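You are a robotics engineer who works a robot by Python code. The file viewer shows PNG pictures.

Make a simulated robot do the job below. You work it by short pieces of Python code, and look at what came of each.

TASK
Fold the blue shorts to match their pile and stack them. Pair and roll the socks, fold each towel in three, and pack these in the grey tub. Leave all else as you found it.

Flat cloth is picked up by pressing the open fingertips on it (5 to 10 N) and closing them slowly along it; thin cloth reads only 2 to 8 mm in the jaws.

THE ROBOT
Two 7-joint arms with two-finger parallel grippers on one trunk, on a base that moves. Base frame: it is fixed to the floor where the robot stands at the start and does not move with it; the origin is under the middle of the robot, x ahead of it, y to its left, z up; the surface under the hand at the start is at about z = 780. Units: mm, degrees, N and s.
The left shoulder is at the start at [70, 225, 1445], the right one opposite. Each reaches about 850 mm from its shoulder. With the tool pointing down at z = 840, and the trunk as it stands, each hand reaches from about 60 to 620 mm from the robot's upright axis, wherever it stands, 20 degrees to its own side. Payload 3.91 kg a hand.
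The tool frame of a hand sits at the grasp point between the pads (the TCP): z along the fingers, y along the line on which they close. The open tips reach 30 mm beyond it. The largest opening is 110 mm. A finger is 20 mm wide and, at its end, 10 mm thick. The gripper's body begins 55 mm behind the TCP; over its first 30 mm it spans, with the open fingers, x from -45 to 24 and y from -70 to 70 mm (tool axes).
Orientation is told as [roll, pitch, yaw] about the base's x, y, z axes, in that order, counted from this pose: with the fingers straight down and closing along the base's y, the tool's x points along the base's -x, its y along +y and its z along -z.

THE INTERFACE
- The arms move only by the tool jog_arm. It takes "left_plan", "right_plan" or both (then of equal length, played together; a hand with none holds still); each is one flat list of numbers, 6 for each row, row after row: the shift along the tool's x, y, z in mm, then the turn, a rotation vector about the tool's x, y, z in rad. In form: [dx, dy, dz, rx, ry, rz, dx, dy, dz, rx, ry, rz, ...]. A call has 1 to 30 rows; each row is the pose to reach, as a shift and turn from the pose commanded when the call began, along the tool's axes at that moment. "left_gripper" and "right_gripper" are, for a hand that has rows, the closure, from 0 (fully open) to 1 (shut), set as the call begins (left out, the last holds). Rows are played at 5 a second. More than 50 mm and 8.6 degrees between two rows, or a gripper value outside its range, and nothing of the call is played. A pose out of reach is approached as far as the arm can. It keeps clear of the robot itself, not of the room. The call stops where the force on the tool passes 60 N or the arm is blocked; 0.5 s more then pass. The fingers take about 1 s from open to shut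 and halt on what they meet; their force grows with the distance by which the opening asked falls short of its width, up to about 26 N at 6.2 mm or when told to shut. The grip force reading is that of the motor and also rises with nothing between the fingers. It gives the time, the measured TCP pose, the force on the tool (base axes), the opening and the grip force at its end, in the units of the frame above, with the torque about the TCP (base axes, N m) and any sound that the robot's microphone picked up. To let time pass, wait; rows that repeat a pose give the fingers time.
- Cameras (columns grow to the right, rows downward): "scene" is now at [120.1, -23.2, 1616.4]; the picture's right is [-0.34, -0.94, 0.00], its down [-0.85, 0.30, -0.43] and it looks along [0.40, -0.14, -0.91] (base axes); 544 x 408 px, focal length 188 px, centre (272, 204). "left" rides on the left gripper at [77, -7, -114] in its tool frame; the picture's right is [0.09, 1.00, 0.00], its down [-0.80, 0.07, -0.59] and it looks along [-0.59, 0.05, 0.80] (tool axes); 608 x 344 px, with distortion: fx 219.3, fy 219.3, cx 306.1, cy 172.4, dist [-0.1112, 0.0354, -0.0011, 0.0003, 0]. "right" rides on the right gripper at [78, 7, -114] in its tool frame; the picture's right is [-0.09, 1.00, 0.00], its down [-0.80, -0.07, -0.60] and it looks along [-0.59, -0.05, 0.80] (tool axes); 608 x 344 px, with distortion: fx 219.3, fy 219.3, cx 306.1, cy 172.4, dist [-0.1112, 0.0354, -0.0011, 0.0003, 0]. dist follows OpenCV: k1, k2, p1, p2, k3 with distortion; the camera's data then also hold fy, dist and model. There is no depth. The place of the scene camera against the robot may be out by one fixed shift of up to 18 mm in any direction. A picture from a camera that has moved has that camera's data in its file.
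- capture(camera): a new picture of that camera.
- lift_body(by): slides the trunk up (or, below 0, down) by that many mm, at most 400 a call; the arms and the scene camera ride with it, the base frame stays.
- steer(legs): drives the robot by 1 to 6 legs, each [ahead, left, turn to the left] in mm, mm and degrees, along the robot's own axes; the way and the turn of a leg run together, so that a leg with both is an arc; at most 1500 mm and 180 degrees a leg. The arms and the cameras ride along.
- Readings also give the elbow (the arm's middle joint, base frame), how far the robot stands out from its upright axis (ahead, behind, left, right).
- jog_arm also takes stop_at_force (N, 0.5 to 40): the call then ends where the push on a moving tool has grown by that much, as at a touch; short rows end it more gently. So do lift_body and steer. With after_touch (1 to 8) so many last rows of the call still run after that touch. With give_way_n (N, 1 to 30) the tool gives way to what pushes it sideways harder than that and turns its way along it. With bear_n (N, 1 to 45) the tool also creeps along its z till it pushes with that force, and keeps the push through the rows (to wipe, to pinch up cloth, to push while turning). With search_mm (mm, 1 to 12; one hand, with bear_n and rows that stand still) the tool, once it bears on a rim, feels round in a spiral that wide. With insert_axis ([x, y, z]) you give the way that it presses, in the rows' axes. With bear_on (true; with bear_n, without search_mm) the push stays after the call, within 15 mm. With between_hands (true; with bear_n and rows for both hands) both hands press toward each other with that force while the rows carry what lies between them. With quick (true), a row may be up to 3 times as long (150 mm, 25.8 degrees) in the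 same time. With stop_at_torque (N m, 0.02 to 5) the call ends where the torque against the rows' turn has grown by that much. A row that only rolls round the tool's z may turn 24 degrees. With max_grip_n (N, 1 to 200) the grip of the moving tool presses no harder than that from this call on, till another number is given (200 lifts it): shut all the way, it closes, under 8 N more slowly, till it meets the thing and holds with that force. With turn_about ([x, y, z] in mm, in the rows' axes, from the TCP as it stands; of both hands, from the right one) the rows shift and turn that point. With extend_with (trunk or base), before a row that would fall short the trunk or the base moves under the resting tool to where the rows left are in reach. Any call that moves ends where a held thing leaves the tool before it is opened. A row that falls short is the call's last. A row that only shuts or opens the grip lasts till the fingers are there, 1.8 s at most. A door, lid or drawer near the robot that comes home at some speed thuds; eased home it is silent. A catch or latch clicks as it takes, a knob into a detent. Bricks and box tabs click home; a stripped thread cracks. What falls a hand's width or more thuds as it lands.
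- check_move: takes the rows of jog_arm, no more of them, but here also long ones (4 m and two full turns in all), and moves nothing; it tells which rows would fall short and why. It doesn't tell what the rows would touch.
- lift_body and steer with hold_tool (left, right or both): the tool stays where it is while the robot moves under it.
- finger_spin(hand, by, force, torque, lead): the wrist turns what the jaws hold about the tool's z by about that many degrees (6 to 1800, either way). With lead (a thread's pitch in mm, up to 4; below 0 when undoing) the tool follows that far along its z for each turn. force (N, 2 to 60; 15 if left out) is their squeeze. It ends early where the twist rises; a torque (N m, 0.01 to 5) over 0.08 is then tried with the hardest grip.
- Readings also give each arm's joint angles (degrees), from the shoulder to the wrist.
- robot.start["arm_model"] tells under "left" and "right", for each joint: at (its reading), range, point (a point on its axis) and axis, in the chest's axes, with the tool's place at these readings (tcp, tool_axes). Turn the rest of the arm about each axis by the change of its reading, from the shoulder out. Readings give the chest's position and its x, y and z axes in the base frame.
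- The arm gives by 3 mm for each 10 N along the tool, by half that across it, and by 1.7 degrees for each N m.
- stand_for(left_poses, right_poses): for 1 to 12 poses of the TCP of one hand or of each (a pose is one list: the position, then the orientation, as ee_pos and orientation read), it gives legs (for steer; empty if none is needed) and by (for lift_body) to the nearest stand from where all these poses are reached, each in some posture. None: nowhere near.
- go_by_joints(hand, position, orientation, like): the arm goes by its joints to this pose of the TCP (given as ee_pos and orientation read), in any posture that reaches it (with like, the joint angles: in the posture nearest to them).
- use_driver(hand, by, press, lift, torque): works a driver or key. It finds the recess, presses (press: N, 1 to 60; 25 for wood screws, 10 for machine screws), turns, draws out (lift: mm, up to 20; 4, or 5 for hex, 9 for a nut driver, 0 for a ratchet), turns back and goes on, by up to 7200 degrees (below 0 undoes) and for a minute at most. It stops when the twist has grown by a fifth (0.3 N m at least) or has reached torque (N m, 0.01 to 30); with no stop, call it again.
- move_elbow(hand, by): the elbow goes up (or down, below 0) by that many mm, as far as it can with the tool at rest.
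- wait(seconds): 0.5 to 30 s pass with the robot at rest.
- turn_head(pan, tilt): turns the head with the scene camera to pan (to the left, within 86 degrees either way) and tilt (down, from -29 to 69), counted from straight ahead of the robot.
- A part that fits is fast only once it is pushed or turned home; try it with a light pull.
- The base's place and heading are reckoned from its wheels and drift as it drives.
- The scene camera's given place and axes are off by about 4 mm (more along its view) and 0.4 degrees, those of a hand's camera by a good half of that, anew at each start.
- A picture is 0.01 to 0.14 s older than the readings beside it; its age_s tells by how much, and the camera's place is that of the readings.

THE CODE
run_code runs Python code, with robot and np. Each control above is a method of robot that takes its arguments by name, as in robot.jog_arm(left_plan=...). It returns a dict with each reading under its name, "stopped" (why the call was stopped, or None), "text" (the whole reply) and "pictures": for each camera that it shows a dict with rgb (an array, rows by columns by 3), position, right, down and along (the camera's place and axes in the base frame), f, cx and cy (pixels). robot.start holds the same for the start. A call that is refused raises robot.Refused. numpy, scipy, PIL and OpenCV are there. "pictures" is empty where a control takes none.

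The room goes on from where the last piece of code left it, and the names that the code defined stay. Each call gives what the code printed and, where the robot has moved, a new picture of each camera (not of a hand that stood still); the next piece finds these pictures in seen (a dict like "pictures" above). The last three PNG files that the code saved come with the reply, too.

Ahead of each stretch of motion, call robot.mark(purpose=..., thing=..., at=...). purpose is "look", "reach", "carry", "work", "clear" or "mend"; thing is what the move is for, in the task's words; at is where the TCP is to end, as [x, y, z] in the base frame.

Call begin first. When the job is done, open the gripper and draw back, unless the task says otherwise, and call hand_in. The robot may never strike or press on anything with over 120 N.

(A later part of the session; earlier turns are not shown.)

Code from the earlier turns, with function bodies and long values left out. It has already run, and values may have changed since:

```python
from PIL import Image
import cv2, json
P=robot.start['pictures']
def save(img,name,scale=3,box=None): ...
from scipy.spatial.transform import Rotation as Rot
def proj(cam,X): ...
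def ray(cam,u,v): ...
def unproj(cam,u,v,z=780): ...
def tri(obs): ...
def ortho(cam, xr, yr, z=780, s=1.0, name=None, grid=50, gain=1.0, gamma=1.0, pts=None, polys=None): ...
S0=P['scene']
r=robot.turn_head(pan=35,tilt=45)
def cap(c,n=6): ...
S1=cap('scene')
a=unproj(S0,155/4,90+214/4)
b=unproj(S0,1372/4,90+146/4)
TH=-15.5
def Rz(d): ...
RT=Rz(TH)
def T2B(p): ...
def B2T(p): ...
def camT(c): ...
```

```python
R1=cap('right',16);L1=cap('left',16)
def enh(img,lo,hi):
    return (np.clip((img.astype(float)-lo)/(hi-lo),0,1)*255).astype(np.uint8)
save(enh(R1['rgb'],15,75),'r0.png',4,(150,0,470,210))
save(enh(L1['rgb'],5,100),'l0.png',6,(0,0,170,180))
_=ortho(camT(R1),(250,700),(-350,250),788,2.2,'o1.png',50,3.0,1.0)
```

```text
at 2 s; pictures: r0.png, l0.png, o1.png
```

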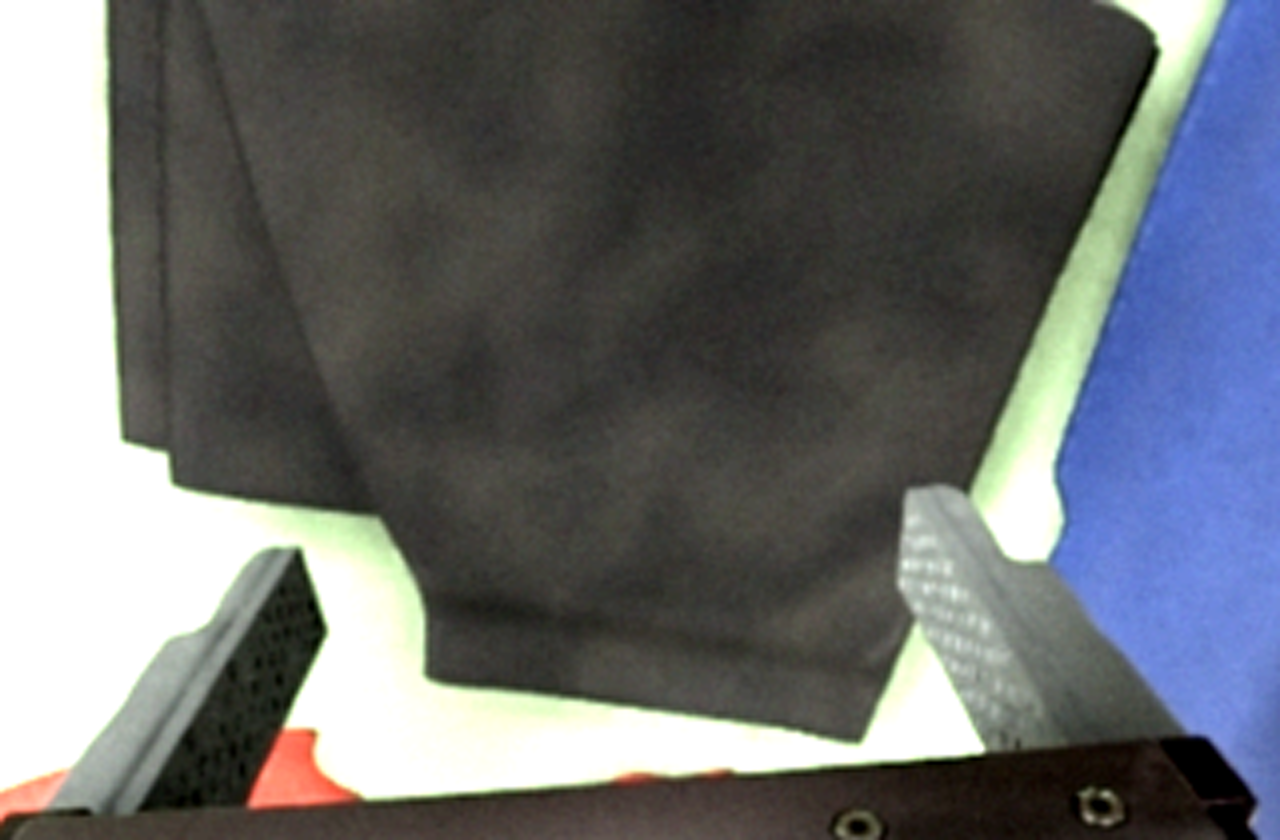

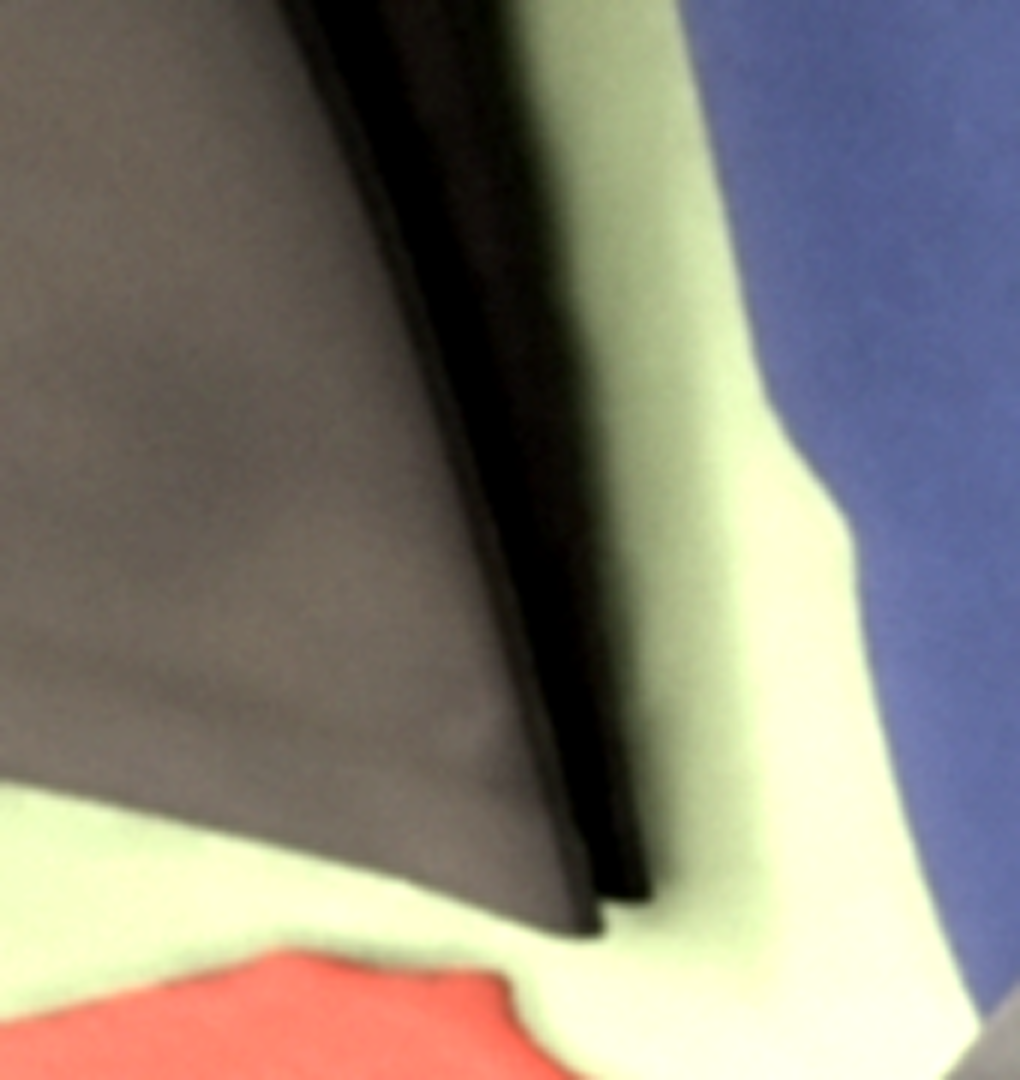

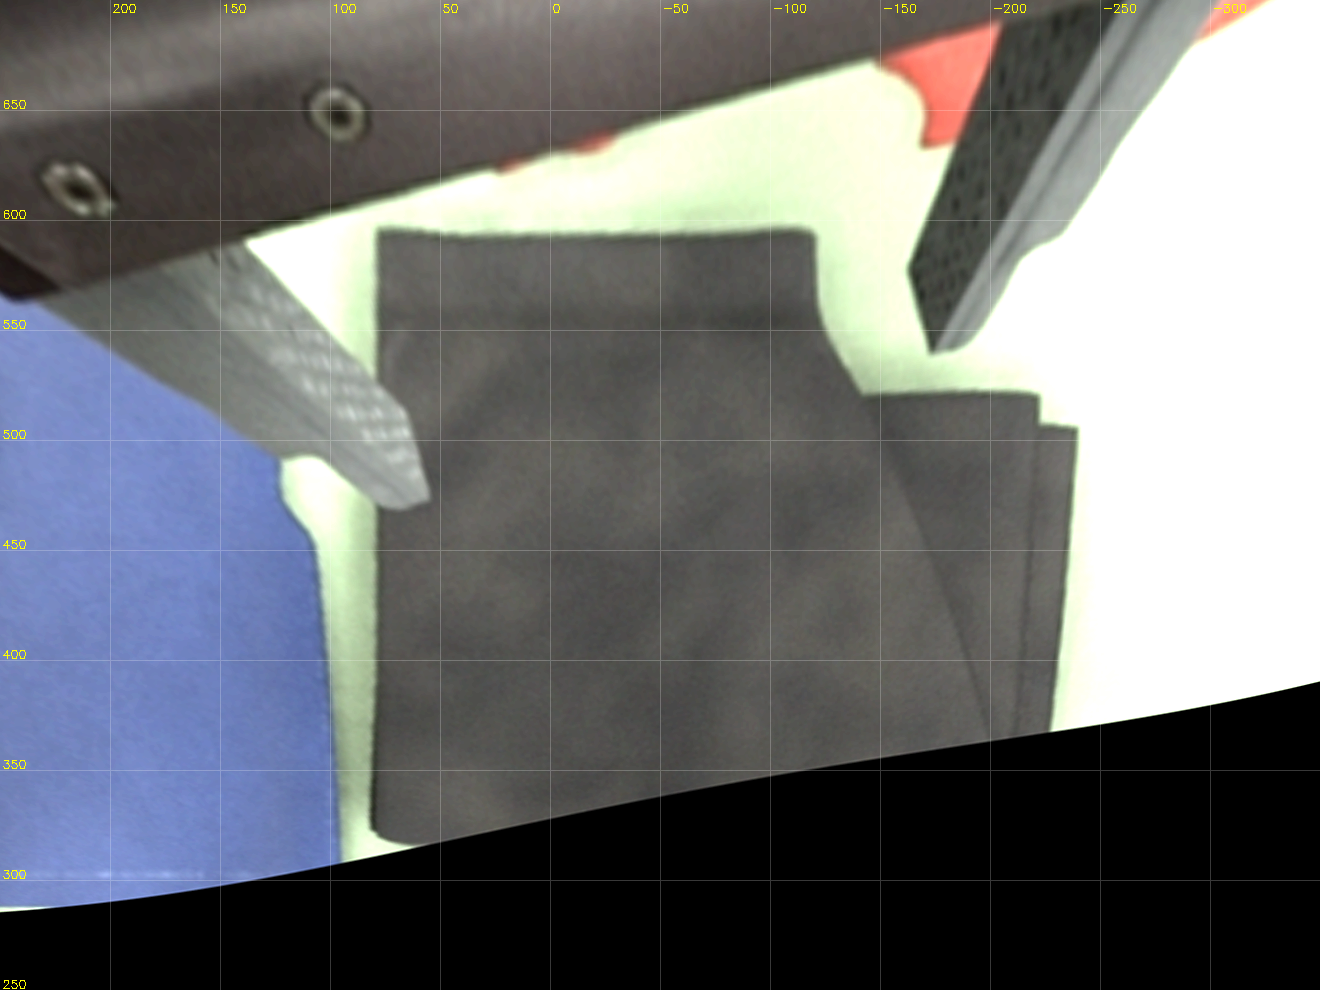

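```python
def px(x,y,s,box=(0,0)): return (box[0]+(x+0.5)/s-0.5, box[1]+(y+0.5)/s-0.5)
X,e=tri([(L1,*px(600,937,6)),(R1,*px(862,742,4,(150,0)))]);print(B2T(X),e)
print(B2T(unproj(L1,*px(650,900,6),783)))
for z in (785,795,805):
    print(z,[np.round(B2T(unproj(R1,*px(x,y,4,(150,0)),z))) for x,y in [(862,742),(427,678),(172,485),(122,440),(1158,45)]])
# kinematics
AM=robot.start['arm_model']
def rotm(ax,deg):
    ax=np.asarray(ax,float);ax=ax/np.linalg.norm(ax);t=np.radians(deg)
    K=np.array([[0,-ax[2],ax[1]],[ax[2],0,-ax[0]],[-ax[1],ax[0],0]])
    return np.eye(3)+np.sin(t)*K+(1-np.cos(t))*K@K
def fk(h,q):
    m=AM[h];R=np.eye(3);t=np.zeros(3);pts=[];axs=[]
    for i in range(7):
        p=R@np.array(m['point'][i])+t;a=R@np.array(m['axis'][i]);pts.append(p);axs.append(a/np.linalg.norm(a))
        Ri=rotm(a,q[i]-m['at'][i]);R=Ri@R;t=Ri@(t-p)+p
    return R@np.array(m['tcp'])+t,R@np.array(m['tool_axes']).T,np.array(pts),np.array(axs)
for h in ('left','right'):
    p,R,pts,axs=fk(h,np.zeros(7));print(h,p.round(),R.round(2),pts.round(),axs.round(2),sep='\n')
R0=np.diag([-1.,1,-1])
def ori2R(o): return Rot.from_euler('xyz',o,degrees=True).as_matrix()@R0
def R2ori(R): return Rot.from_matrix(R@R0.T).as_euler('xyz',degrees=True)
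c=robot.check_move(left_plan=[-100,0,0,0,0,0]);print(c)
```

```text
[587.01681615  74.11274402 799.10414652] [array([ 0.1, -0.3]), array([-0. ,  0.3])]
[586.80190511  74.21803469 783.        ]
785 [array([597.,  81., 785.]), array([ 597., -120.,  785.]), array([ 522., -223.,  785.]), array([ 507., -241.,  785.]), array([322.,  82., 785.])]
795 [array([590.,  76., 795.]), array([ 589., -118.,  795.]), array([ 517., -219.,  795.]), array([ 502., -236.,  795.]), array([323.,  77., 795.])]
805 [array([582.,  71., 805.]), array([ 582., -117.,  805.]), array([ 512., -214.,  805.]), array([ 497., -230.,  805.]), array([324.,  72., 805.])]
left
[  68.  225. -850.]
[[-1.  0.  0.]
 [ 0.  1.  0.]
 [-0.  0. -1.]]
[[  66.  155.    0.]
 [  66.  225.    0.]
 [  66.  225.  -90.]
 [  87.  225. -300.]
 [  67.  225. -585.]
 [  68.  225. -660.]
 [  68.  225. -715.]]
[[ 0. -1. -0.]
 [ 1.  0.  0.]
 [-0. -0.  1.]
 [ 0. -1. -0.]
 [ 1.  0.  0.]
 [ 0. -1. -0.]
 [-0. -0.  1.]]
right
[  68. -225. -850.]
[[-1. -0.  0.]
 [-0.  1.  0.]
 [-0.  0. -1.]]
[[  66. -155.    0.]
 [  66. -225.    0.]
 [  66. -225.  -90.]
 [  87. -225. -300.]
 [  67. -225. -585.]
 [  68. -225. -660.]
 [  68. -225. -715.]]
[[ 0. -1. -0.]
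 [-1.  0. -0.]
 [ 0.  0. -1.]
 [ 0. -1. -0.]
 [-1. -0. -0.]
 [ 0. -1. -0.]
 [ 0.  0. -1.]]
{'stopped': None, 'text': 'every row is in reach', 'every row is in reach': '', 'pictures': {}}
at 2 s; pictures: scene
```

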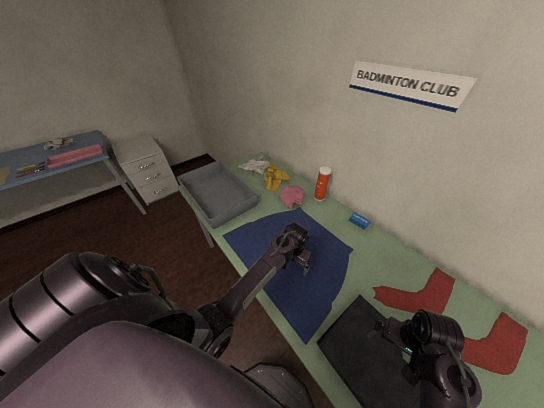

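```python
ST=dict(r)   # last readings
def cur(h): return np.array(ST[h+'_ee_pos'],float),ori2R(ST[h+'_orientation'])
def rel(p0,R_0,p,R): 
    return list(R_0.T@(np.asarray(p)-p0))+list(Rot.from_matrix(R_0.T@R).as_rotvec())
def chk(left=None,right=None):
    kw={}
    for h,L in (('left',left),('right',right)):
        if L is not None:
            p0,Rr=cur(h);kw[h+'_plan']=[float(x) for p,R in L for x in rel(p0,Rr,p,R)]
    return robot.check_move(**kw)['text']
for z in (810,900,1000):
    print(z,chk(left=[([x,0+y,z],R0) for x,y in [(488,200),(300,50),(250,0),(200,0),(150,0),(100,0),(50,0),(0,0)]]))
    print()
print(robot.stand_for(left_poses=[[1000,200,810,0,0,0]])['text'])
```

```text
810 left hand would fall short: row 8 (row 8: the arm would meet the robot's body; short by 49.0 mm and 0.0 degrees; no clear posture reaches the last pose from here; it does with the base -71.0 mm ahead and 71.0 to the left; it does with the tool turned by [-21.0, 21.0, 0.0] degrees about the base axes; with extend_with the robot looks for a place from which the rows are in reach)

900 left hand would fall short: row 8 (row 8: the arm would meet the robot's body; short by 45.0 mm and 0.0 degrees; no clear posture reaches the last pose from here; it does with the base 0.0 mm ahead and 100.0 to the left; it does with the tool turned by [-21.0, 21.0, 0.0] degrees about the base axes; with extend_with the robot looks for a place from which the rows are in reach)

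1000 left hand would fall short: row 8 (row 8: the arm would meet the robot's body; short by 46.0 mm and 0.0 degrees; the last pose is in reach with the trunk moved by -700.0 mm; with extend_with the robot looks for a place from which the rows are in reach)

legs: [[300.0, 150.0, 0.0], [0.0, 0.0, -30.0]]
by: -400.0
at 2 s; pictures: scene
```

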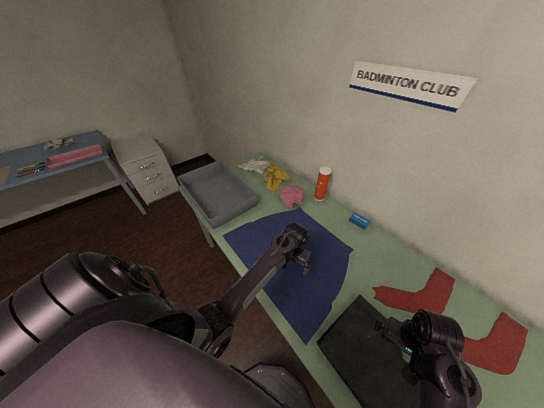

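```python
for z in (1050,1100,1150,1200,1300):
    print(z,chk(left=[([x,0+y,z],R0) for x,y in [(488,200),(350,50),(300,0),(250,0),(200,0),(150,0),(100,0),(50,0),(0,0)]])[:400])
    print()
for z in (700,650):
    print(z,chk(left=[([x,0+y,z],R0) for x,y in [(300,200),(250,50),(200,0),(150,0),(100,0),(50,0),(0,0)]])[:400])
```

```text
1050 left hand would fall short: row 3, 4, 5, 6, 7, 8, 9 (row 3: joint 5, 7 at its end (1 is at the shoulder); short by 69.0 mm and 0.0 degrees; the last pose is in reach with the trunk moved by -650.0 mm; with extend_with the robot looks for a place from which the rows are in reach)

1100 left hand would fall short: row 2, 3, 4, 5, 6, 7, 8, 9 (row 2: joint 5, 7 at its end (1 is at the shoulder); short by 32.0 mm and 0.0 degrees; the last pose is in reach with the trunk moved by -600.0 mm; with extend_with the robot looks for a place from which the rows are in reach)

1150 left hand would fall short: row 2, 3, 4, 5, 6, 7, 8, 9 (row 2: joint 5, 7 at its end (1 is at the shoulder); short by 53.0 mm and 1.0 degrees; the last pose is in reach with the trunk moved by -550.0 mm; with extend_with the robot looks for a place from which the rows are in reach)

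1200 left hand would fall short: row 2, 3, 4, 5, 6, 7, 8, 9 (row 2: joint 5, 7 at its end (1 is at the shoulder); short by 68.0 mm and 0.0 degrees; the last pose is in reach with the trunk moved by -500.0 mm; with extend_with the robot looks for a place from which the rows are in reach)

1300 left hand would fall short: row 2, 3, 4, 5, 6, 7, 8, 9 (row 2: joint 5, 7 at its end (1 is at the shoulder); short by 70.0 mm and 0.0 degrees; the last pose is in reach with the trunk moved by -400.0 mm; with extend_with the robot looks for a place from which the rows are in reach)

700 left hand would fall short: row 7 (row 7: the arm would meet the robot's body; short by 50.0 mm and 0.0 degrees; no clear posture reaches the last pose from here; it does with the base -100.0 mm ahead and 0.0 to the left; it does with the tool turned by [-21.0, 21.0, 0.0] degrees about the base axes; with extend_with the robot looks for a place from which the rows are in reach)
650 left hand would fall short: row 3, 7 (row 3: the arm would meet the robot's body; short by 35.0 mm and 0.0 degrees; no clear posture reaches the last pose from here; it does with the base -71.0 mm ahead and 71.0 to the left and the trunk moved by -150.0; with extend_with the robot looks for a place from which the rows are in reach)
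at 2 s; pictures: scene
```

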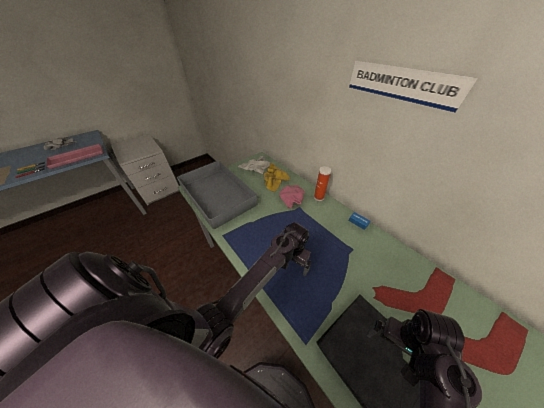

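```python
import time
KP={}
for h in ('left','right'):
    p,R,pts,axs=fk(h,np.zeros(7)); KP[h]=(p,R,pts,axs,np.array(AM[h]['range']))
def fk0(h,q):
    p0,R_0,P0,A0,_=KP[h];R=np.eye(3);t=np.zeros(3);pts=np.empty((7,3));axs=np.empty((7,3))
    s=np.sin(np.radians(q));c=np.cos(np.radians(q))
    for i in range(7):
        p=R@P0[i]+t;a=R@A0[i];pts[i]=p;axs[i]=a
        K=np.array([[0,-a[2],a[1]],[a[2],0,-a[0]],[-a[1],a[0],0]])
        Ri=np.eye(3)+s[i]*K+(1-c[i])*K@K;R=Ri@R;t=Ri@(t-p)+p
    return R@p0+t,R@R_0,pts,axs
def rv(R):
    v=np.array([R[2,1]-R[1,2],R[0,2]-R[2,0],R[1,0]-R[0,1]])/2;s=np.linalg.norm(v);c=(np.trace(R)-1)/2
    if s<1e-6: return v if c>0 else Rot.from_matrix(R).as_rotvec()
    return v/s*np.arctan2(s,c)
def ik(h,p,R,q0,it=40,mar=3):
    lim=KP[h][4];lo=lim[:,0]+mar;hi=lim[:,1]-mar;q=np.clip(np.array(q0,float),lo,hi)
    for k in range(it):
        pp,RR,pts,axs=fk0(h,q)
        e=np.r_[p-pp,200*rv(R@RR.T)]
        n=np.linalg.norm(e)
        if n<0.5: break
        if n>120: e*=120/n
        J=np.vstack([np.cross(axs,pp-pts).T,200*axs.T])
        w=np.ones(7)
        for _ in range(3):
            Jw=J*w
            dq=np.degrees(Jw.T@np.linalg.solve(Jw@Jw.T+150*np.eye(6),e))
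            bad=((q+dq<lo-1e-6)&(q<=lo+1e-3))|((q+dq>hi+1e-6)&(q>=hi-1e-3))
            if not bad.any(): break
            w[bad]=0
        q=np.clip(q+dq,lo,hi)
    return q,n,pts
def Rtool(yaw=0,tilt=0,side=0):
    # tilt>0: fingers lean to point ahead; side>0: fingers point to the left
    return Rz(yaw)@rotm([0,1,0],-tilt)@rotm([1,0,0],side)@R0
qL=ST['left_joint angles'];qR=ST['right_joint angles']
t0=time.time()
for zr in (-635,-535,-450):
    print('zrel',zr)
    for x in range(750,50,-50):
        s=''
        for y in range(600,-401,-100):
            q,n,pts=ik('left',np.array([x,y,zr]),R0,[10,10,0,80,0,-80,0],25)
            s+=' %4s'%(int(pts[3][2]-zr+30) if n<2 else '.')
        print(x,s)
print(time.time()-t0)
```

```text
zrel -635
750     .    .    .    .    .    .    .    .    .    .    .
700     .    .    .    .    .    .    .    .    .    .    .
650     .    .    .    .    .    .    .    .    .    .    .
600     .    .    .    .    .    .    .    .    .    .    .
550     .    .    .  463  439    .    .    .    .    .    .
500     .    .  414  391  387  398  457    .    .    .    .
450     .  421  383  371  370  375  395    .    .    .    .
400     .  390  369  365  364  366  376  410    .    .    .
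350   423  376  366  367  367  365  368  389    .    .    .
300   399  370  368  375  378  371  366  377    .    .    .
250   388  369  375  390  394  382  369  372    .    .    .
200   383  371  385  408  415  397  374  370  394    .    .
150   381  375  398  430  439  413  381  370  389    .    .
100   382  381  411  453  466  431  389  372  391    .    .
zrel -535
750     .    .    .    .    .    .    .    .    .    .    .
700     .    .    .    .    .    .    .    .    .    .    .
650     .    .    .    .    .    .    .    .    .    .    .
600     .    .  388  340  334  354    .    .    .    .    .
550     .  373  315  298  295  304  334    .    .    .    .
500     .  316  287  276  275  280  298  347    .    .    .
450   341  290  272  266  265  268  278  308    .    .    .
400   310  275  265  265  265  264  268  287    .    .    .
350   291  267  265  271  273  268  264  275    .    .    .
300   280  265  271  284  289  278  266  268  295    .    .
250   273  265  281  305  312  293  271  265  287    .    .
200   269  268  292  330  343  312  278  264  280    .    .
150   267  270  298  358  379  331  285  265  276    .    .
100   267  270  321  389  416  344  288  265  274    .    .
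zrel -450
750     .    .    .    .    .    .    .    .    .    .    .
700     .    .    .    .    .    .    .    .    .    .    .
650     .    .  362  294  287  311    .    .    .    .    .
600     .  322  259  239  235  246  280    .    .    .    .
550     .  255  223  209  206  214  235    .    .    .    .
500   275  223  200  190  189  194  209  241    .    .    .
450   240  202  186  181  180  183  192  216    .    .    .
400   217  189  180  180  180  179  183  199    .    .    .
350   202  182  180  186  188  183  179  189    .    .    .
300   193  180  187  202  206  194  181  183  208    .    .
250   187  181  198  226  235  213  187  180  199    .    .
200   183  184  213  259  275  237  196  180  193    .    .
150   182  188  221  264  324  262  204  180  189    .    .
100   181  190  224  296  374  281  210  181  187    .    .
0.9763462543487549
at 2 s; pictures: none, as the robot has not moved
```

```python
import re
for y in (60,120,160,200,250):
    t=chk(left=[([300,200,810],R0),([150,y,810],R0),([-150,y,810],R0)])
    print(y,t[:140])
# base plate in S1
for z in (250,300,350,400):
    print(z,[np.round(unproj(S1,*px(x,y,3),z))[:2] for x,y in [(735,1112),(780,1090),(850,1103),(915,1165),(935,1222)]])
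save(enh(S1['rgb'],0,130),'s1.png',8,(190,320,340,408))
```

```text
60 left hand would fall short: row 3 (row 3: the arm would meet the robot's body; short by 197.0 mm and 0.0 degrees; no clear posture reaches t
120 left hand would fall short: row 3 (row 3: the arm would meet the robot's body; short by 122.0 mm and 0.0 degrees; no clear posture reaches t
160 every row is in reach
200 every row is in reach
250 every row is in reach
250 [array([110., 227.]), array([183., 178.]), array([243.,  59.]), array([239., -80.]), array([ 197., -140.])]
300 [array([111., 221.]), array([181., 173.]), array([239.,  59.]), array([235., -75.]), array([ 195., -133.])]
350 [array([112., 215.]), array([179., 169.]), array([235.,  58.]), array([231., -71.]), array([ 192., -126.])]
400 [array([113., 208.]), array([177., 164.]), array([231.,  58.]), array([227., -66.]), array([ 190., -119.])]
at 2 s; pictures: scene, s1.png
```

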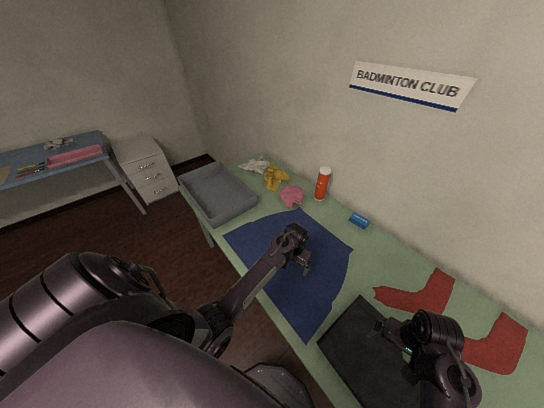

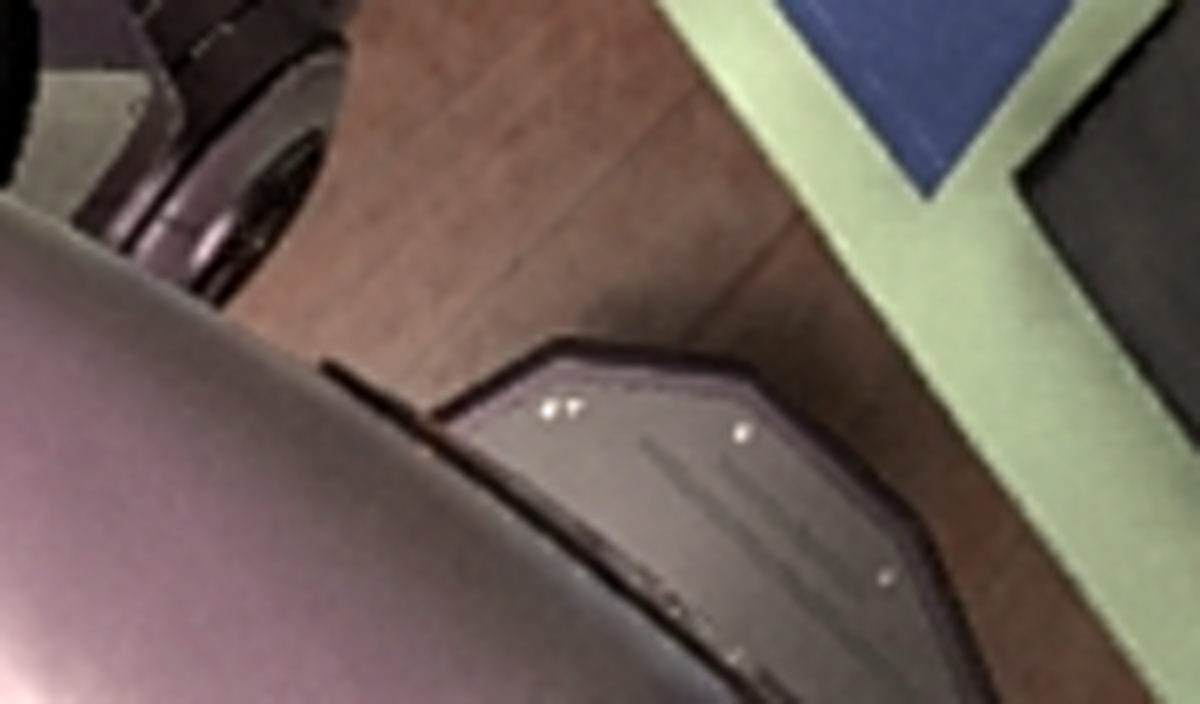

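```python
_=ortho(camT(L1),(200,850),(-100,850),782,1.6,'o0.png',50,1.5,1.0)
_=ortho(camT(S1),(200,850),(-100,850),782,1.6,'o1.png',50,1.5,1.0)
_=ortho(camT(R1),(200,850),(-100,850),782,1.6,'o2.png',50,1.5,1.0)
```

```text
at 2 s; pictures: o0.png, o1.png, o2.png
```

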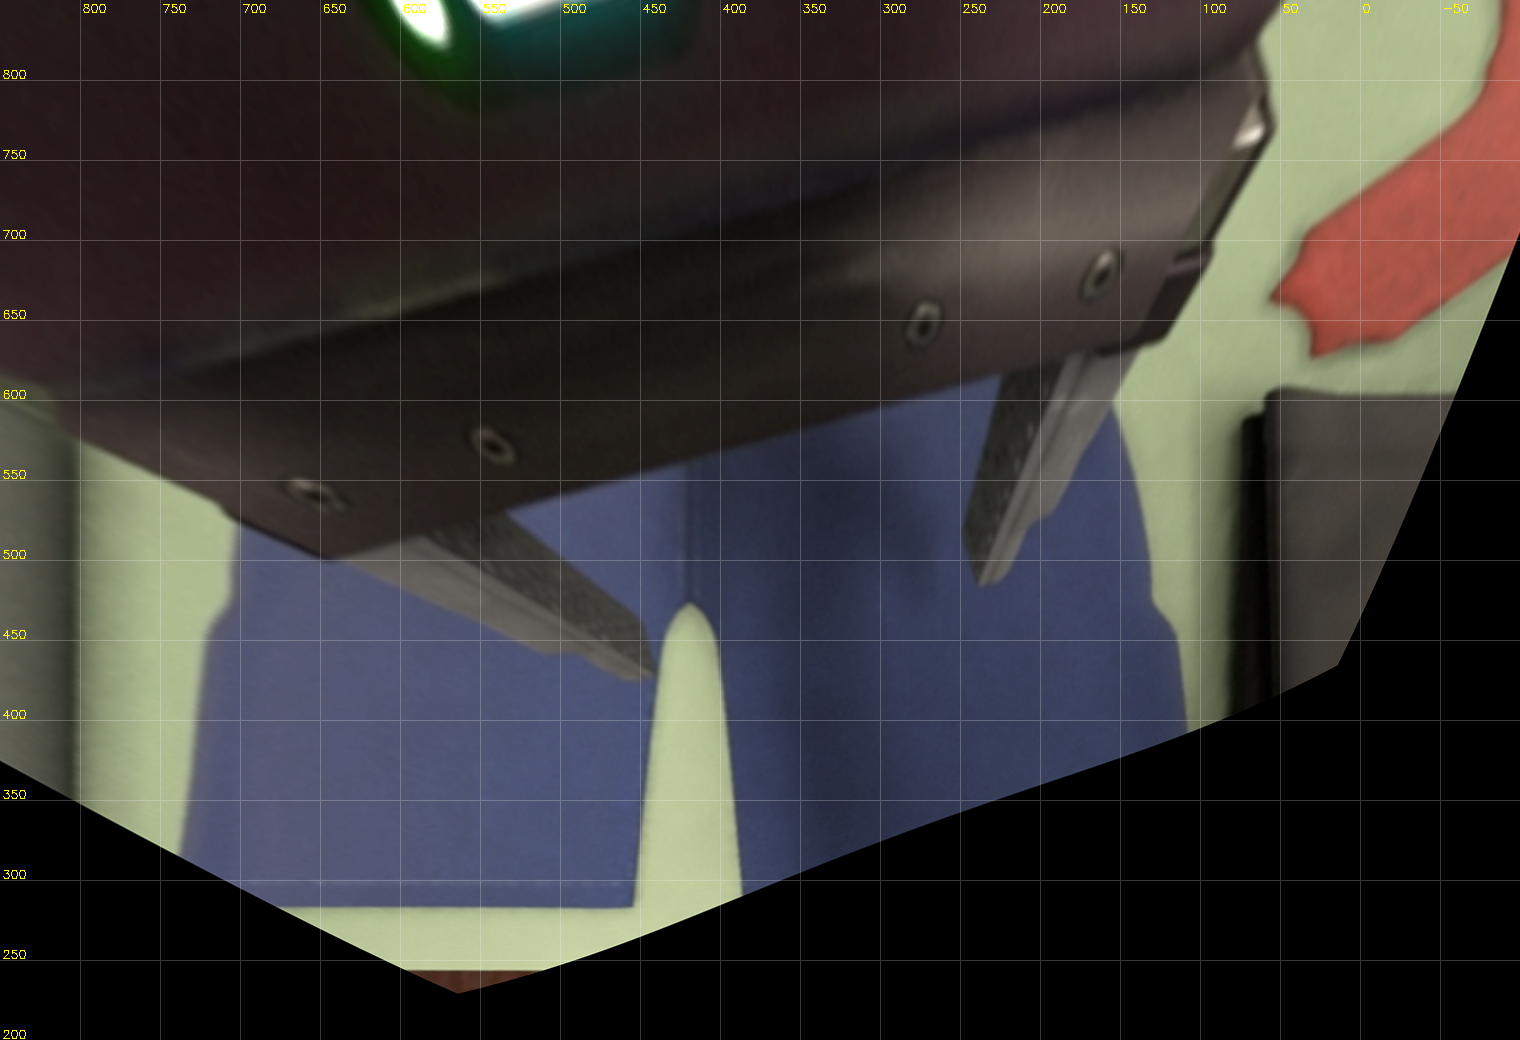

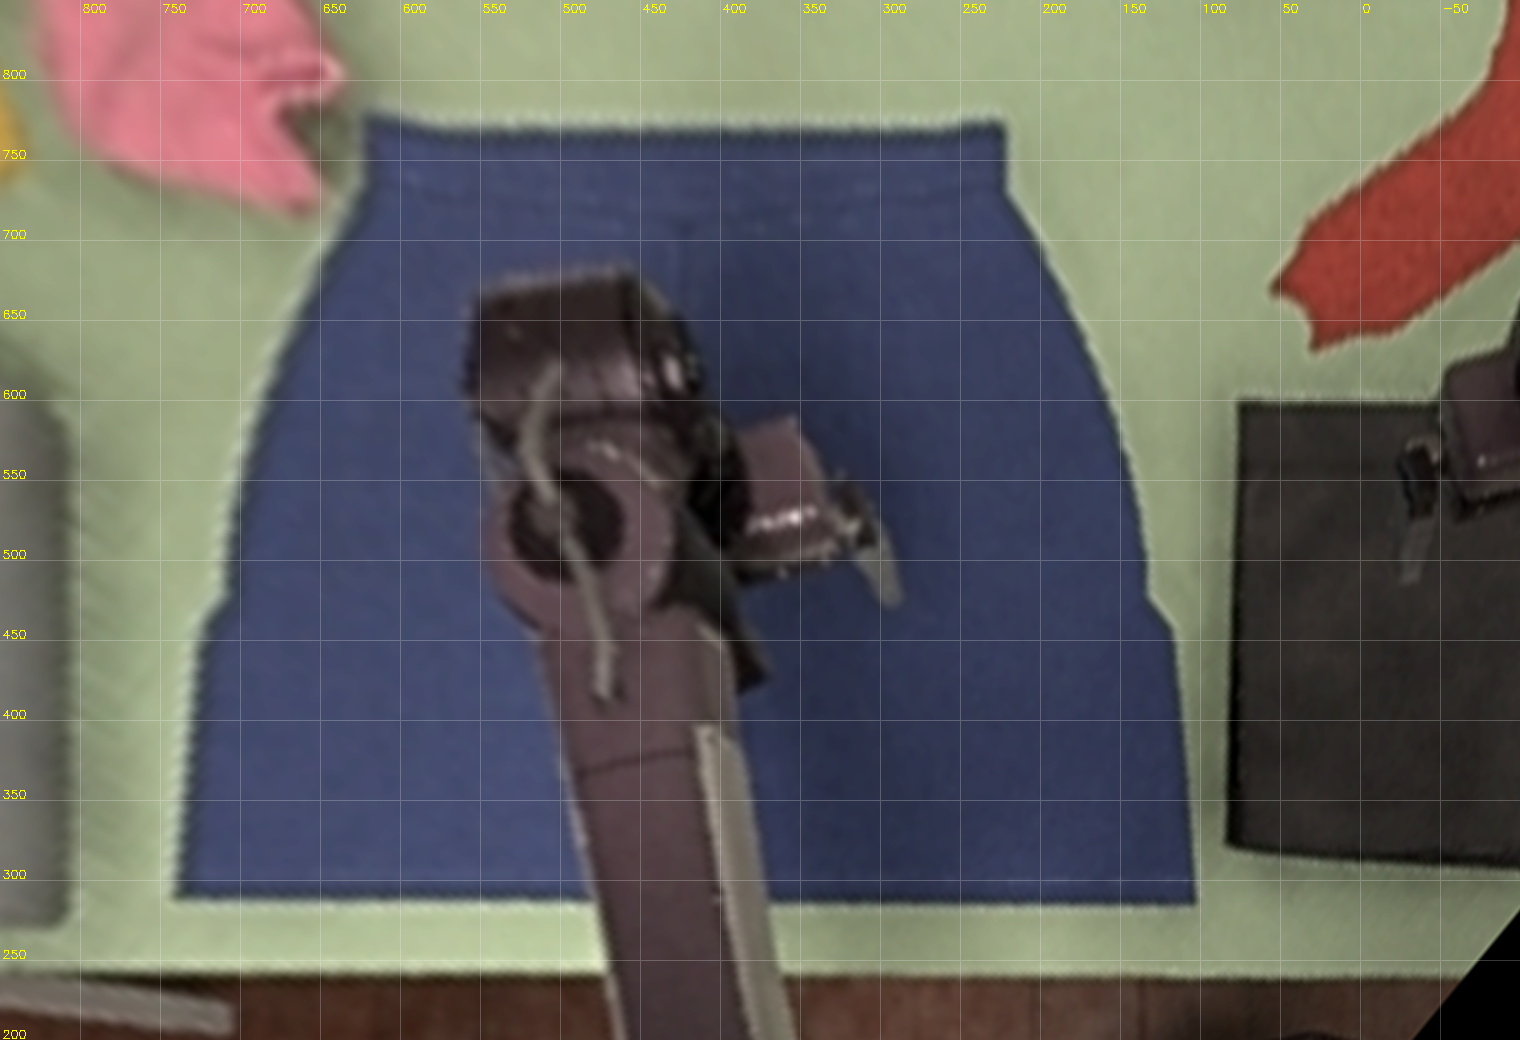

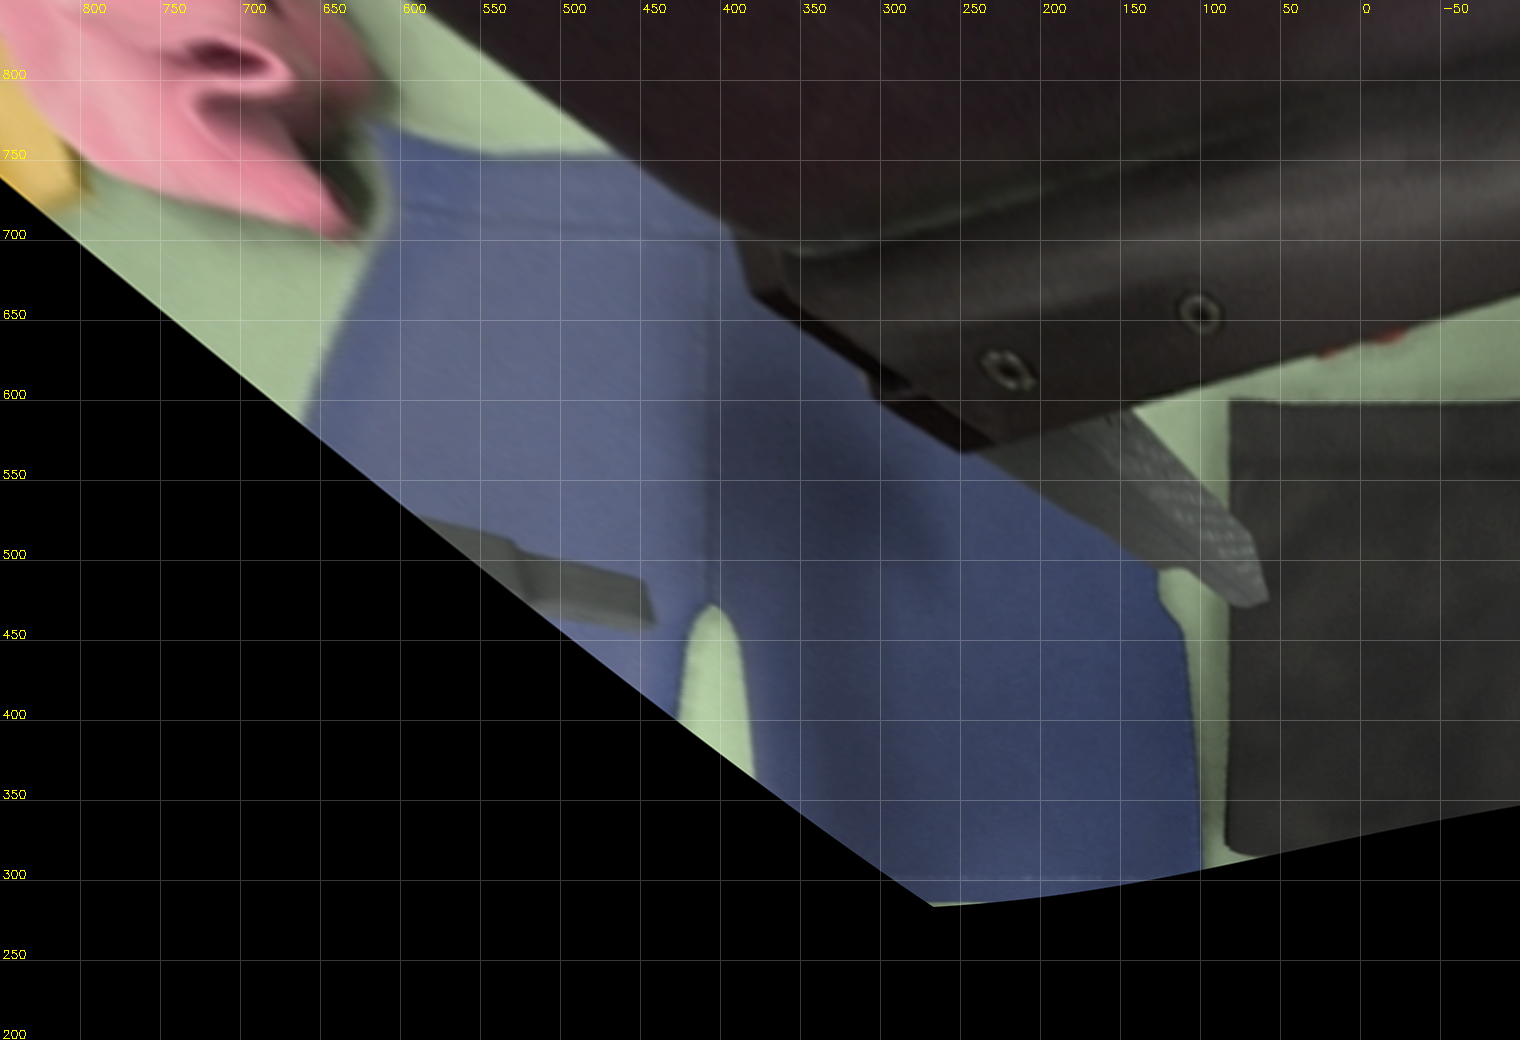

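```python
ZT=779.0
def tip2tcp(tip,R): return np.asarray(tip,float)-30*R[:,2]
def toRobot(stand,p,R):
    a0,b0,phi,zc=stand; M=Rz(phi).T
    return M@(np.asarray(p,float)-[a0,b0,zc]),M@R
def segd(p1,p2,q1,q2):
    t=np.linspace(0,1,9)[:,None];A=p1+t*(p2-p1);B=q1+t*(q2-q1)
    return np.min(np.linalg.norm(A[:,None]-B[None],axis=2))
def links(h,q):
    p,R,pts,_=fk0(h,q);return [pts[1],pts[3],pts[4],pts[5],p-70*R[:,2]]
def armd(ql,qr):
    A=links('left',ql);B=links('right',qr)
    return min(segd(A[i],A[i+1],B[j],B[j+1]) for i in range(4) for j in range(4))
def sim(seq,verbose=False):
    # seq: list of (stand,(pL,RL),(pR,RR)) in table frame
    ql=np.array([7,0,-3,82,-4,-88,7.]);qr=np.array([7,0,-3,82,-4,-88,7.]);worst=0;dmin=1e9
    for st,L,Rr in seq:
        nl=nr=0
        if L is not None: ql,nl,pl=ik('left',*toRobot(st,*L),ql)
        if Rr is not None: qr,nr,pr=ik('right',*toRobot(st,*Rr),qr)
        d=armd(ql,qr) if (L is not None and Rr is not None) else 999
        worst=max(worst,nl,nr);dmin=min(dmin,d)
        if verbose: print(np.round(st),round(nl),round(nr),round(d),ql.round(),qr.round())
    return worst,dmin
def foldpose(th,a,r,tilt,side,hk=0.72):
    R=Rtool(0,tilt,side);tip=[a,420+r*np.cos(np.radians(th)),ZT+3+hk*r*np.sin(np.radians(th))]
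    return tip2tcp(tip,R),R
res=[]
for phi in (15,25,35):
  for a0 in (130,190):
    for b0 in (330,400,470):
      for zc in (1445,1345):
        for sh in (300,400):
            seq=[]
            for th,sd in [(0,0),(30,0),(60,5),(85,15)]:
                seq.append(((a0,b0,phi,zc),foldpose(th,312,285,0,sd),foldpose(th,748,170,25,sd)))
            for th,sd in [(95,15),(120,30),(150,45),(178,50)]:
                seq.append(((a0,b0-sh,phi,zc),foldpose(th,312,270,0,sd),foldpose(th,748,155,25,sd)))
            w,d=sim(seq);res.append((round(w),round(d),phi,a0,b0,zc,sh))
res.sort(key=lambda t:(max(t[0],2),-t[1]));print(*res[:20],sep='\n')
```

```text
(11, 64, 35, 130, 470, 1445, 400)
(12, 94, 35, 190, 470, 1445, 400)
(17, 156, 35, 190, 400, 1445, 300)
(19, 302, 35, 190, 330, 1445, 300)
(23, 108, 25, 190, 470, 1445, 400)
(27, 282, 35, 130, 400, 1445, 300)
(29, 271, 25, 190, 400, 1445, 300)
(36, 156, 35, 190, 400, 1445, 400)
(40, 82, 15, 190, 470, 1445, 300)
(41, 108, 25, 190, 470, 1445, 300)
(61, 192, 25, 190, 400, 1345, 400)
(61, 94, 35, 190, 470, 1445, 300)
(62, 260, 15, 190, 400, 1445, 300)
(63, 246, 35, 130, 400, 1445, 400)
(66, 236, 35, 190, 330, 1345, 400)
(82, 266, 25, 130, 470, 1445, 300)
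(87, 64, 35, 130, 470, 1445, 300)
(96, 137, 25, 190, 330, 1445, 300)
(111, 320, 15, 190, 330, 1345, 300)
(121, 193, 35, 190, 400, 1345, 400)
at 2 s; pictures: none, as the robot has not moved
```

```python
def mk(phi,a0,b0,zc,sh,dphi=0,da=0,tn=0,tf=25,se=45):
    seq=[]
    for th,sd in [(0,0),(30,0),(60,5),(85,15)]:
        seq.append(((a0,b0,phi,zc),foldpose(th,312,285,tn,sd),foldpose(th,748,170,tf,sd)))
    for th,sd in [(95,15),(120,se*0.6),(150,se*0.9),(178,se)]:
        seq.append(((a0+da,b0-sh,phi+dphi,zc),foldpose(th,312,270,tn,sd),foldpose(th,748,155,tf,sd)))
    return seq
print(sim(mk(35,190,330,1445,300),True))
print(sim(mk(25,190,400,1445,300),True))
print(sim(mk(25,170,400,1400,400),True))
```

```text
[ 190  330   35 1445] 0 19 321 [-18.   8.  -2.  86. -19. -67. -13.] [ 48. -18. -49.   5.  -0. -33.  82.]
[ 190  330   35 1445] 0 0 354 [-28.   4.  -0. 110. -23. -82. -10.] [  61.   -1. -117.   34.  -46.  -21.  167.]
[ 190  330   35 1445] 0 0 349 [-28.  25. -32. 128. -12. -92.  16.] [  68.   24. -114.   71.  -44.  -33.  169.]
[ 190  330   35 1445] 0 0 326 [   1.   24.  -76.  123.  -13. -110.   54.] [  72.   44. -123.   91.  -22.  -33.  157.]
[ 190   30   35 1445] 0 0 302 [-26.  29. -20. 127.   4. -90.  -8.] [ 57. -16. -80.   6. -28. -25. 123.]
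[ 190   30   35 1445] 0 0 340 [  10.   40.  -76.  121.   -8. -102.   49.] [ 52.  17. -93.  54. -18. -26. 135.]
[ 190   30   35 1445] 0 0 334 [  17.   14.  -99.   91.  -13. -111.   73.] [ 45.  26. -99.  54.   4.  -8. 130.]
[ 190   30   35 1445] 0 0 326 [  14.   -3. -107.   58.  -11. -100.   79.] [ 37.  17. -99.  32.  13.   8. 130.]
(np.float64(18.500467796406195), np.float64(301.9163773660192))
[ 190  400   25 1445] 0 6 340 [-31.   9.  -5.  95. -12. -63.  -5.] [ 42. -17. -53.   5.  -0. -34.  77.]
[ 190  400   25 1445] 0 0 354 [-40.  10.  -8. 118. -11. -76.  -2.] [  63.   -1. -123.   42.  -44.  -21.  167.]
[ 190  400   25 1445] 0 0 350 [-18.  38. -57. 130.   9. -92.  30.] [  73.   19. -124.   74.  -39.  -29.  168.]
[ 190  400   25 1445] 5 0 301 [   6.   18.  -88.  118.   -0. -112.   62.] [  79.   38. -133.   90.  -17.  -28.  156.]
[ 190  100   25 1445] 0 0 309 [-23.  48. -43. 133.  30. -91.   4.] [  63.  -13. -119.   27.  -35.  -13.  159.]
[ 190  100   25 1445] 0 0 335 [  17.   35.  -95.  120.   12. -109.   54.] [  67.   10. -125.   58.  -13.  -17.  158.]
[ 190  100   25 1445] 11 0 338 [  13.    8. -101.   85.   -0. -112.   72.] [  59.   18. -132.   54.   14.   -7.  151.]
[ 190  100   25 1445] 0 0 322 [   7.  -12. -105.   46.    0. -100.   75.] [  44.   11. -131.   27.   24.    7.  153.]
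(np.float64(10.839682874610949), np.float64(301.4905656101653))
[ 170  400   25 1400] 0 0 321 [-32.   7.  -3. 103. -14. -71.  -5.] [ 33. -12. -32.  28.  19. -46.  43.]
[ 170  400   25 1400] 0 0 303 [-39.   7.  -7. 124. -14. -85.  -1.] [ 22.  -5. -32.  56.  27. -61.  32.]
[ 170  400   25 1400] 0 0 265 [ -22.   29.  -45.  134.   -8. -101.   35.] [ 10.   2. -22.  81.  23. -67.  24.]
[ 170  400   25 1400] 68 0 200 [  18.   27. -100.  126.   25. -112.   48.] [ -2.  -6.   5.  95.  -3. -64.  18.]
[ 170    0   25 1400] 0 112 343 [ -13.   50.  -40.  130.   80. -103.  -50.] [ 61. -20. -56.   5. -38. -35. 109.]
[ 170    0   25 1400] 0 0 303 [  21.   51.  -90.  131.   32. -106.   28.] [ 60.  -5. -97.  32. -25. -16. 135.]
[ 170    0   25 1400] 15 0 316 [  19.   26.  -97.  106.    2. -112.   63.] [  53.   10. -101.   43.   -5.   -4.  131.]
[ 170    0   25 1400] 0 0 296 [  16.    9. -101.   77.    2. -108.   69.] [  45.    0. -102.   18.    4.   13.  129.]
(np.float64(111.60463053955046), np.float64(199.89301666446673))
at 2 s; pictures: none, as the robot has not moved
```

```python
def robotpose():
    x,y,hd=ST['robot x, y, heading'];return x,y,hd,ST['chest position'][2]
def virt(stand,p,R):
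    # pose in table frame for a robot at 'stand' -> equivalent base-frame pose for the robot as it stands now
    pr,Rr=toRobot(stand,p,R);x,y,hd,zc=robotpose()
    return Rz(hd)@pr+[x,y,zc],Rz(hd)@Rr
def fp(a,db,h,tilt,side):
    R=Rtool(0,tilt,side);return tip2tcp([a,420+db,ZT+h],R),R
def foldplan(aN=318,aF=732,tn=0,tf=25,se=50):
    A=[((290,70,0),(172,70,0)),((290,0,0),(172,0,0)),((270,50,0),(165,25,0)),((225,115,5),(148,50,5)),((140,175,12),(130,70,12))]
    B=[((-210,120,se*0.6),(-143,50,se*0.6)),((-255,50,se*0.9),(-150,25,se*0.9)),((-270,8,se),(-150,8,se)),((-300,60,se),(-180,60,se))]
    f=lambda S:[(fp(aN,n[0],n[1],tn,n[2]),fp(aF,m[0],m[1],tf,m[2])) for n,m in S]
    return f(A),f(B)
for phi,a0,b0,zc,tn,tf in [(30,210,400,1445,0,25),(30,200,400,1420,0,25),(25,200,420,1420,0,25),(30,190,400,1400,10,30),(25,200,440,1400,10,30),(35,200,380,1420,10,30),(20,200,460,1420,10,30)]:
    A,B=foldplan(tn=tn,tf=tf)
    L=[virt((a0,b0,phi,zc),*l) for l,r_ in A]+[virt((a0,b0-260,phi,zc),*l) for l,r_ in B]
    Rr=[virt((a0,b0,phi,zc),*r_) for l,r_ in A]+[virt((a0,b0-260,phi,zc),*r_) for l,r_ in B]
    t=chk(L,Rr);print((phi,a0,b0,zc,tn,tf),re.findall(r'(\w+ hand would fall short: [^(]*\([^;]*;[^;]*)',t) or t)
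```

```text
(30, 210, 400, 1445, 0, 25) ["left hand would fall short: row 7, 8, 9 (row 7: the arm would meet the robot's body; short by 19.0 mm and 3.0 degrees"]
(30, 200, 400, 1420, 0, 25) ["left hand would fall short: row 7, 8, 9 (row 7: the arm would meet the robot's body; short by 14.0 mm and 2.0 degrees"]
(25, 200, 420, 1420, 0, 25) ['left hand would fall short: row 6, 7, 8, 9 (row 6: joint 6 at its end (1 is at the shoulder); short by 7.0 mm and 1.0 degrees']
(30, 190, 400, 1400, 10, 30) ['left hand would fall short: row 7, 8, 9 (row 7: joint 6 at its end (1 is at the shoulder); short by 90.0 mm and 16.0 degrees']
(25, 200, 440, 1400, 10, 30) ['left hand would fall short: row 6, 7, 8, 9 (row 6: joint 6 at its end (1 is at the shoulder); short by 30.0 mm and 5.0 degrees']
(35, 200, 380, 1420, 10, 30) ["left hand would fall short: row 7, 8, 9 (row 7: the arm would meet the robot's body; short by 21.0 mm and 4.0 degrees"]
(20, 200, 460, 1420, 10, 30) ['left hand would fall short: row 6, 7, 8, 9 (row 6: joint 6 at its end (1 is at the shoulder); short by 9.0 mm and 1.0 degrees']
at 2 s; pictures: scene
```

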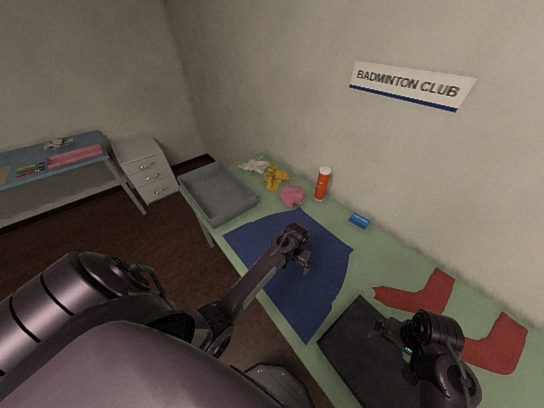

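```python
for y in (130,140,150):
    t=chk(left=[([300,200,810],R0),([150,y,810],R0),([-150,y,810],R0)]);print(y,t[:110])
def short(t): return re.findall(r'(\w+ hand would fall short: [^(]*\([^;]*;[^;]*)',t) or t
def fp(a,db,h,tilt,side,yaw=0):
    R=Rtool(yaw,tilt,side);return tip2tcp([a,420+db,ZT+h],R),R
def foldplan2(st,oN,oF=128,aN=318,aF=732,tn=0,tf=25,se=45):
    dphi=2*np.degrees(np.arctan2(oN-oF,aF-aN))
    M=Rz(dphi)[:2,:2];F1=np.array([aF,420+oF]);F2=np.array([aF,420-oF])
    p2=M@(np.array(st[:2])-F1)+F2;st2=(p2[0],p2[1],st[2]+dphi,st[3])
    A=[((290,70,0,0),(172,70,0,0)),((290,0,0,0),(172,0,0,0)),((270,50,0,0),(165,25,0,0)),((235,105,3,-dphi/4),(148,50,3,-dphi/4)),((oN,155,10,-dphi/2),(oF,70,10,-dphi/2))]
    B=[((-225,100,se*0.6,dphi/4),(-143,50,se*0.6,dphi/4)),((-255,50,se*0.9,0),(-150,25,se*0.9,0)),((-270,8,se,0),(-150,8,se,0)),((-290,60,se,0),(-170,60,se,0))]
    f=lambda S:[(fp(aN,n[0],n[1],tn,n[2],n[3]),fp(aF,m[0],m[1],tf,m[2],m[3])) for n,m in S]
    return f(A),f(B),st2
t0=time.time()
for phi,a0,b0,zc,oN in [(25,170,400,1420,185),(25,160,380,1400,185),(20,170,420,1420,185),(20,170,400,1400,185),(25,170,380,1420,165),(30,170,360,1420,165),(30,150,360,1400,165),(15,170,420,1400,185)]:
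    st=(a0,b0,phi,zc);A,B,st2=foldplan2(st,oN,tf=28)
    L=[virt(st,*l) for l,r_ in A]+[virt(st2,*l) for l,r_ in B]
    Rr=[virt(st,*r_) for l,r_ in A]+[virt(st2,*r_) for l,r_ in B]
    print(st,np.round(st2),oN,short(chk(L,Rr)))
print(time.time()-t0)
```

```text
130 left hand would fall short: row 3 (row 3: the arm would meet the robot's body; short by 122.0 mm and 0.0 degre
140 left hand would fall short: row 3 (row 3: the arm would meet the robot's body; short by 119.0 mm and 0.0 degre
150 left hand would fall short: row 3 (row 3: the arm would meet the robot's body; short by 108.0 mm and 0.0 degre
(170, 400, 25, 1420) [ 231.   -2.   41. 1420.] 185 every row is in reach
(160, 380, 25, 1400) [ 227.  -24.   41. 1400.] 185 every row is in reach
(170, 420, 20, 1420) [ 226.   17.   36. 1420.] 185 every row is in reach
(170, 400, 20, 1400) [ 231.   -2.   36. 1400.] 185 ['left hand would fall short: row 9 (row 9: joint 6 at its end (1 is at the shoulder); short by 9.0 mm and 0.0 degrees']
(170, 380, 25, 1420) [ 209.   27.   35. 1420.] 165 ["right hand would fall short: row 2 (row 2: the arm would meet the robot's body; short by 15.0 mm and 0.0 degrees"]
(170, 360, 30, 1420) [ 212.    7.   40. 1420.] 165 every row is in reach
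(150, 360, 30, 1400) [ 193.    4.   40. 1400.] 165 every row is in reach
(170, 420, 15, 1400) [ 226.   17.   31. 1400.] 185 ['left hand would fall short: row 9 (row 9: joint 6 at its end (1 is at the shoulder); short by 17.0 mm and 0.0 degrees', "right hand would fall short: row 2 (row 2: the arm would meet the robot's body; short by 10.0 mm and 0.0 degrees"]
2.364994764328003
at 2 s; pictures: scene
```

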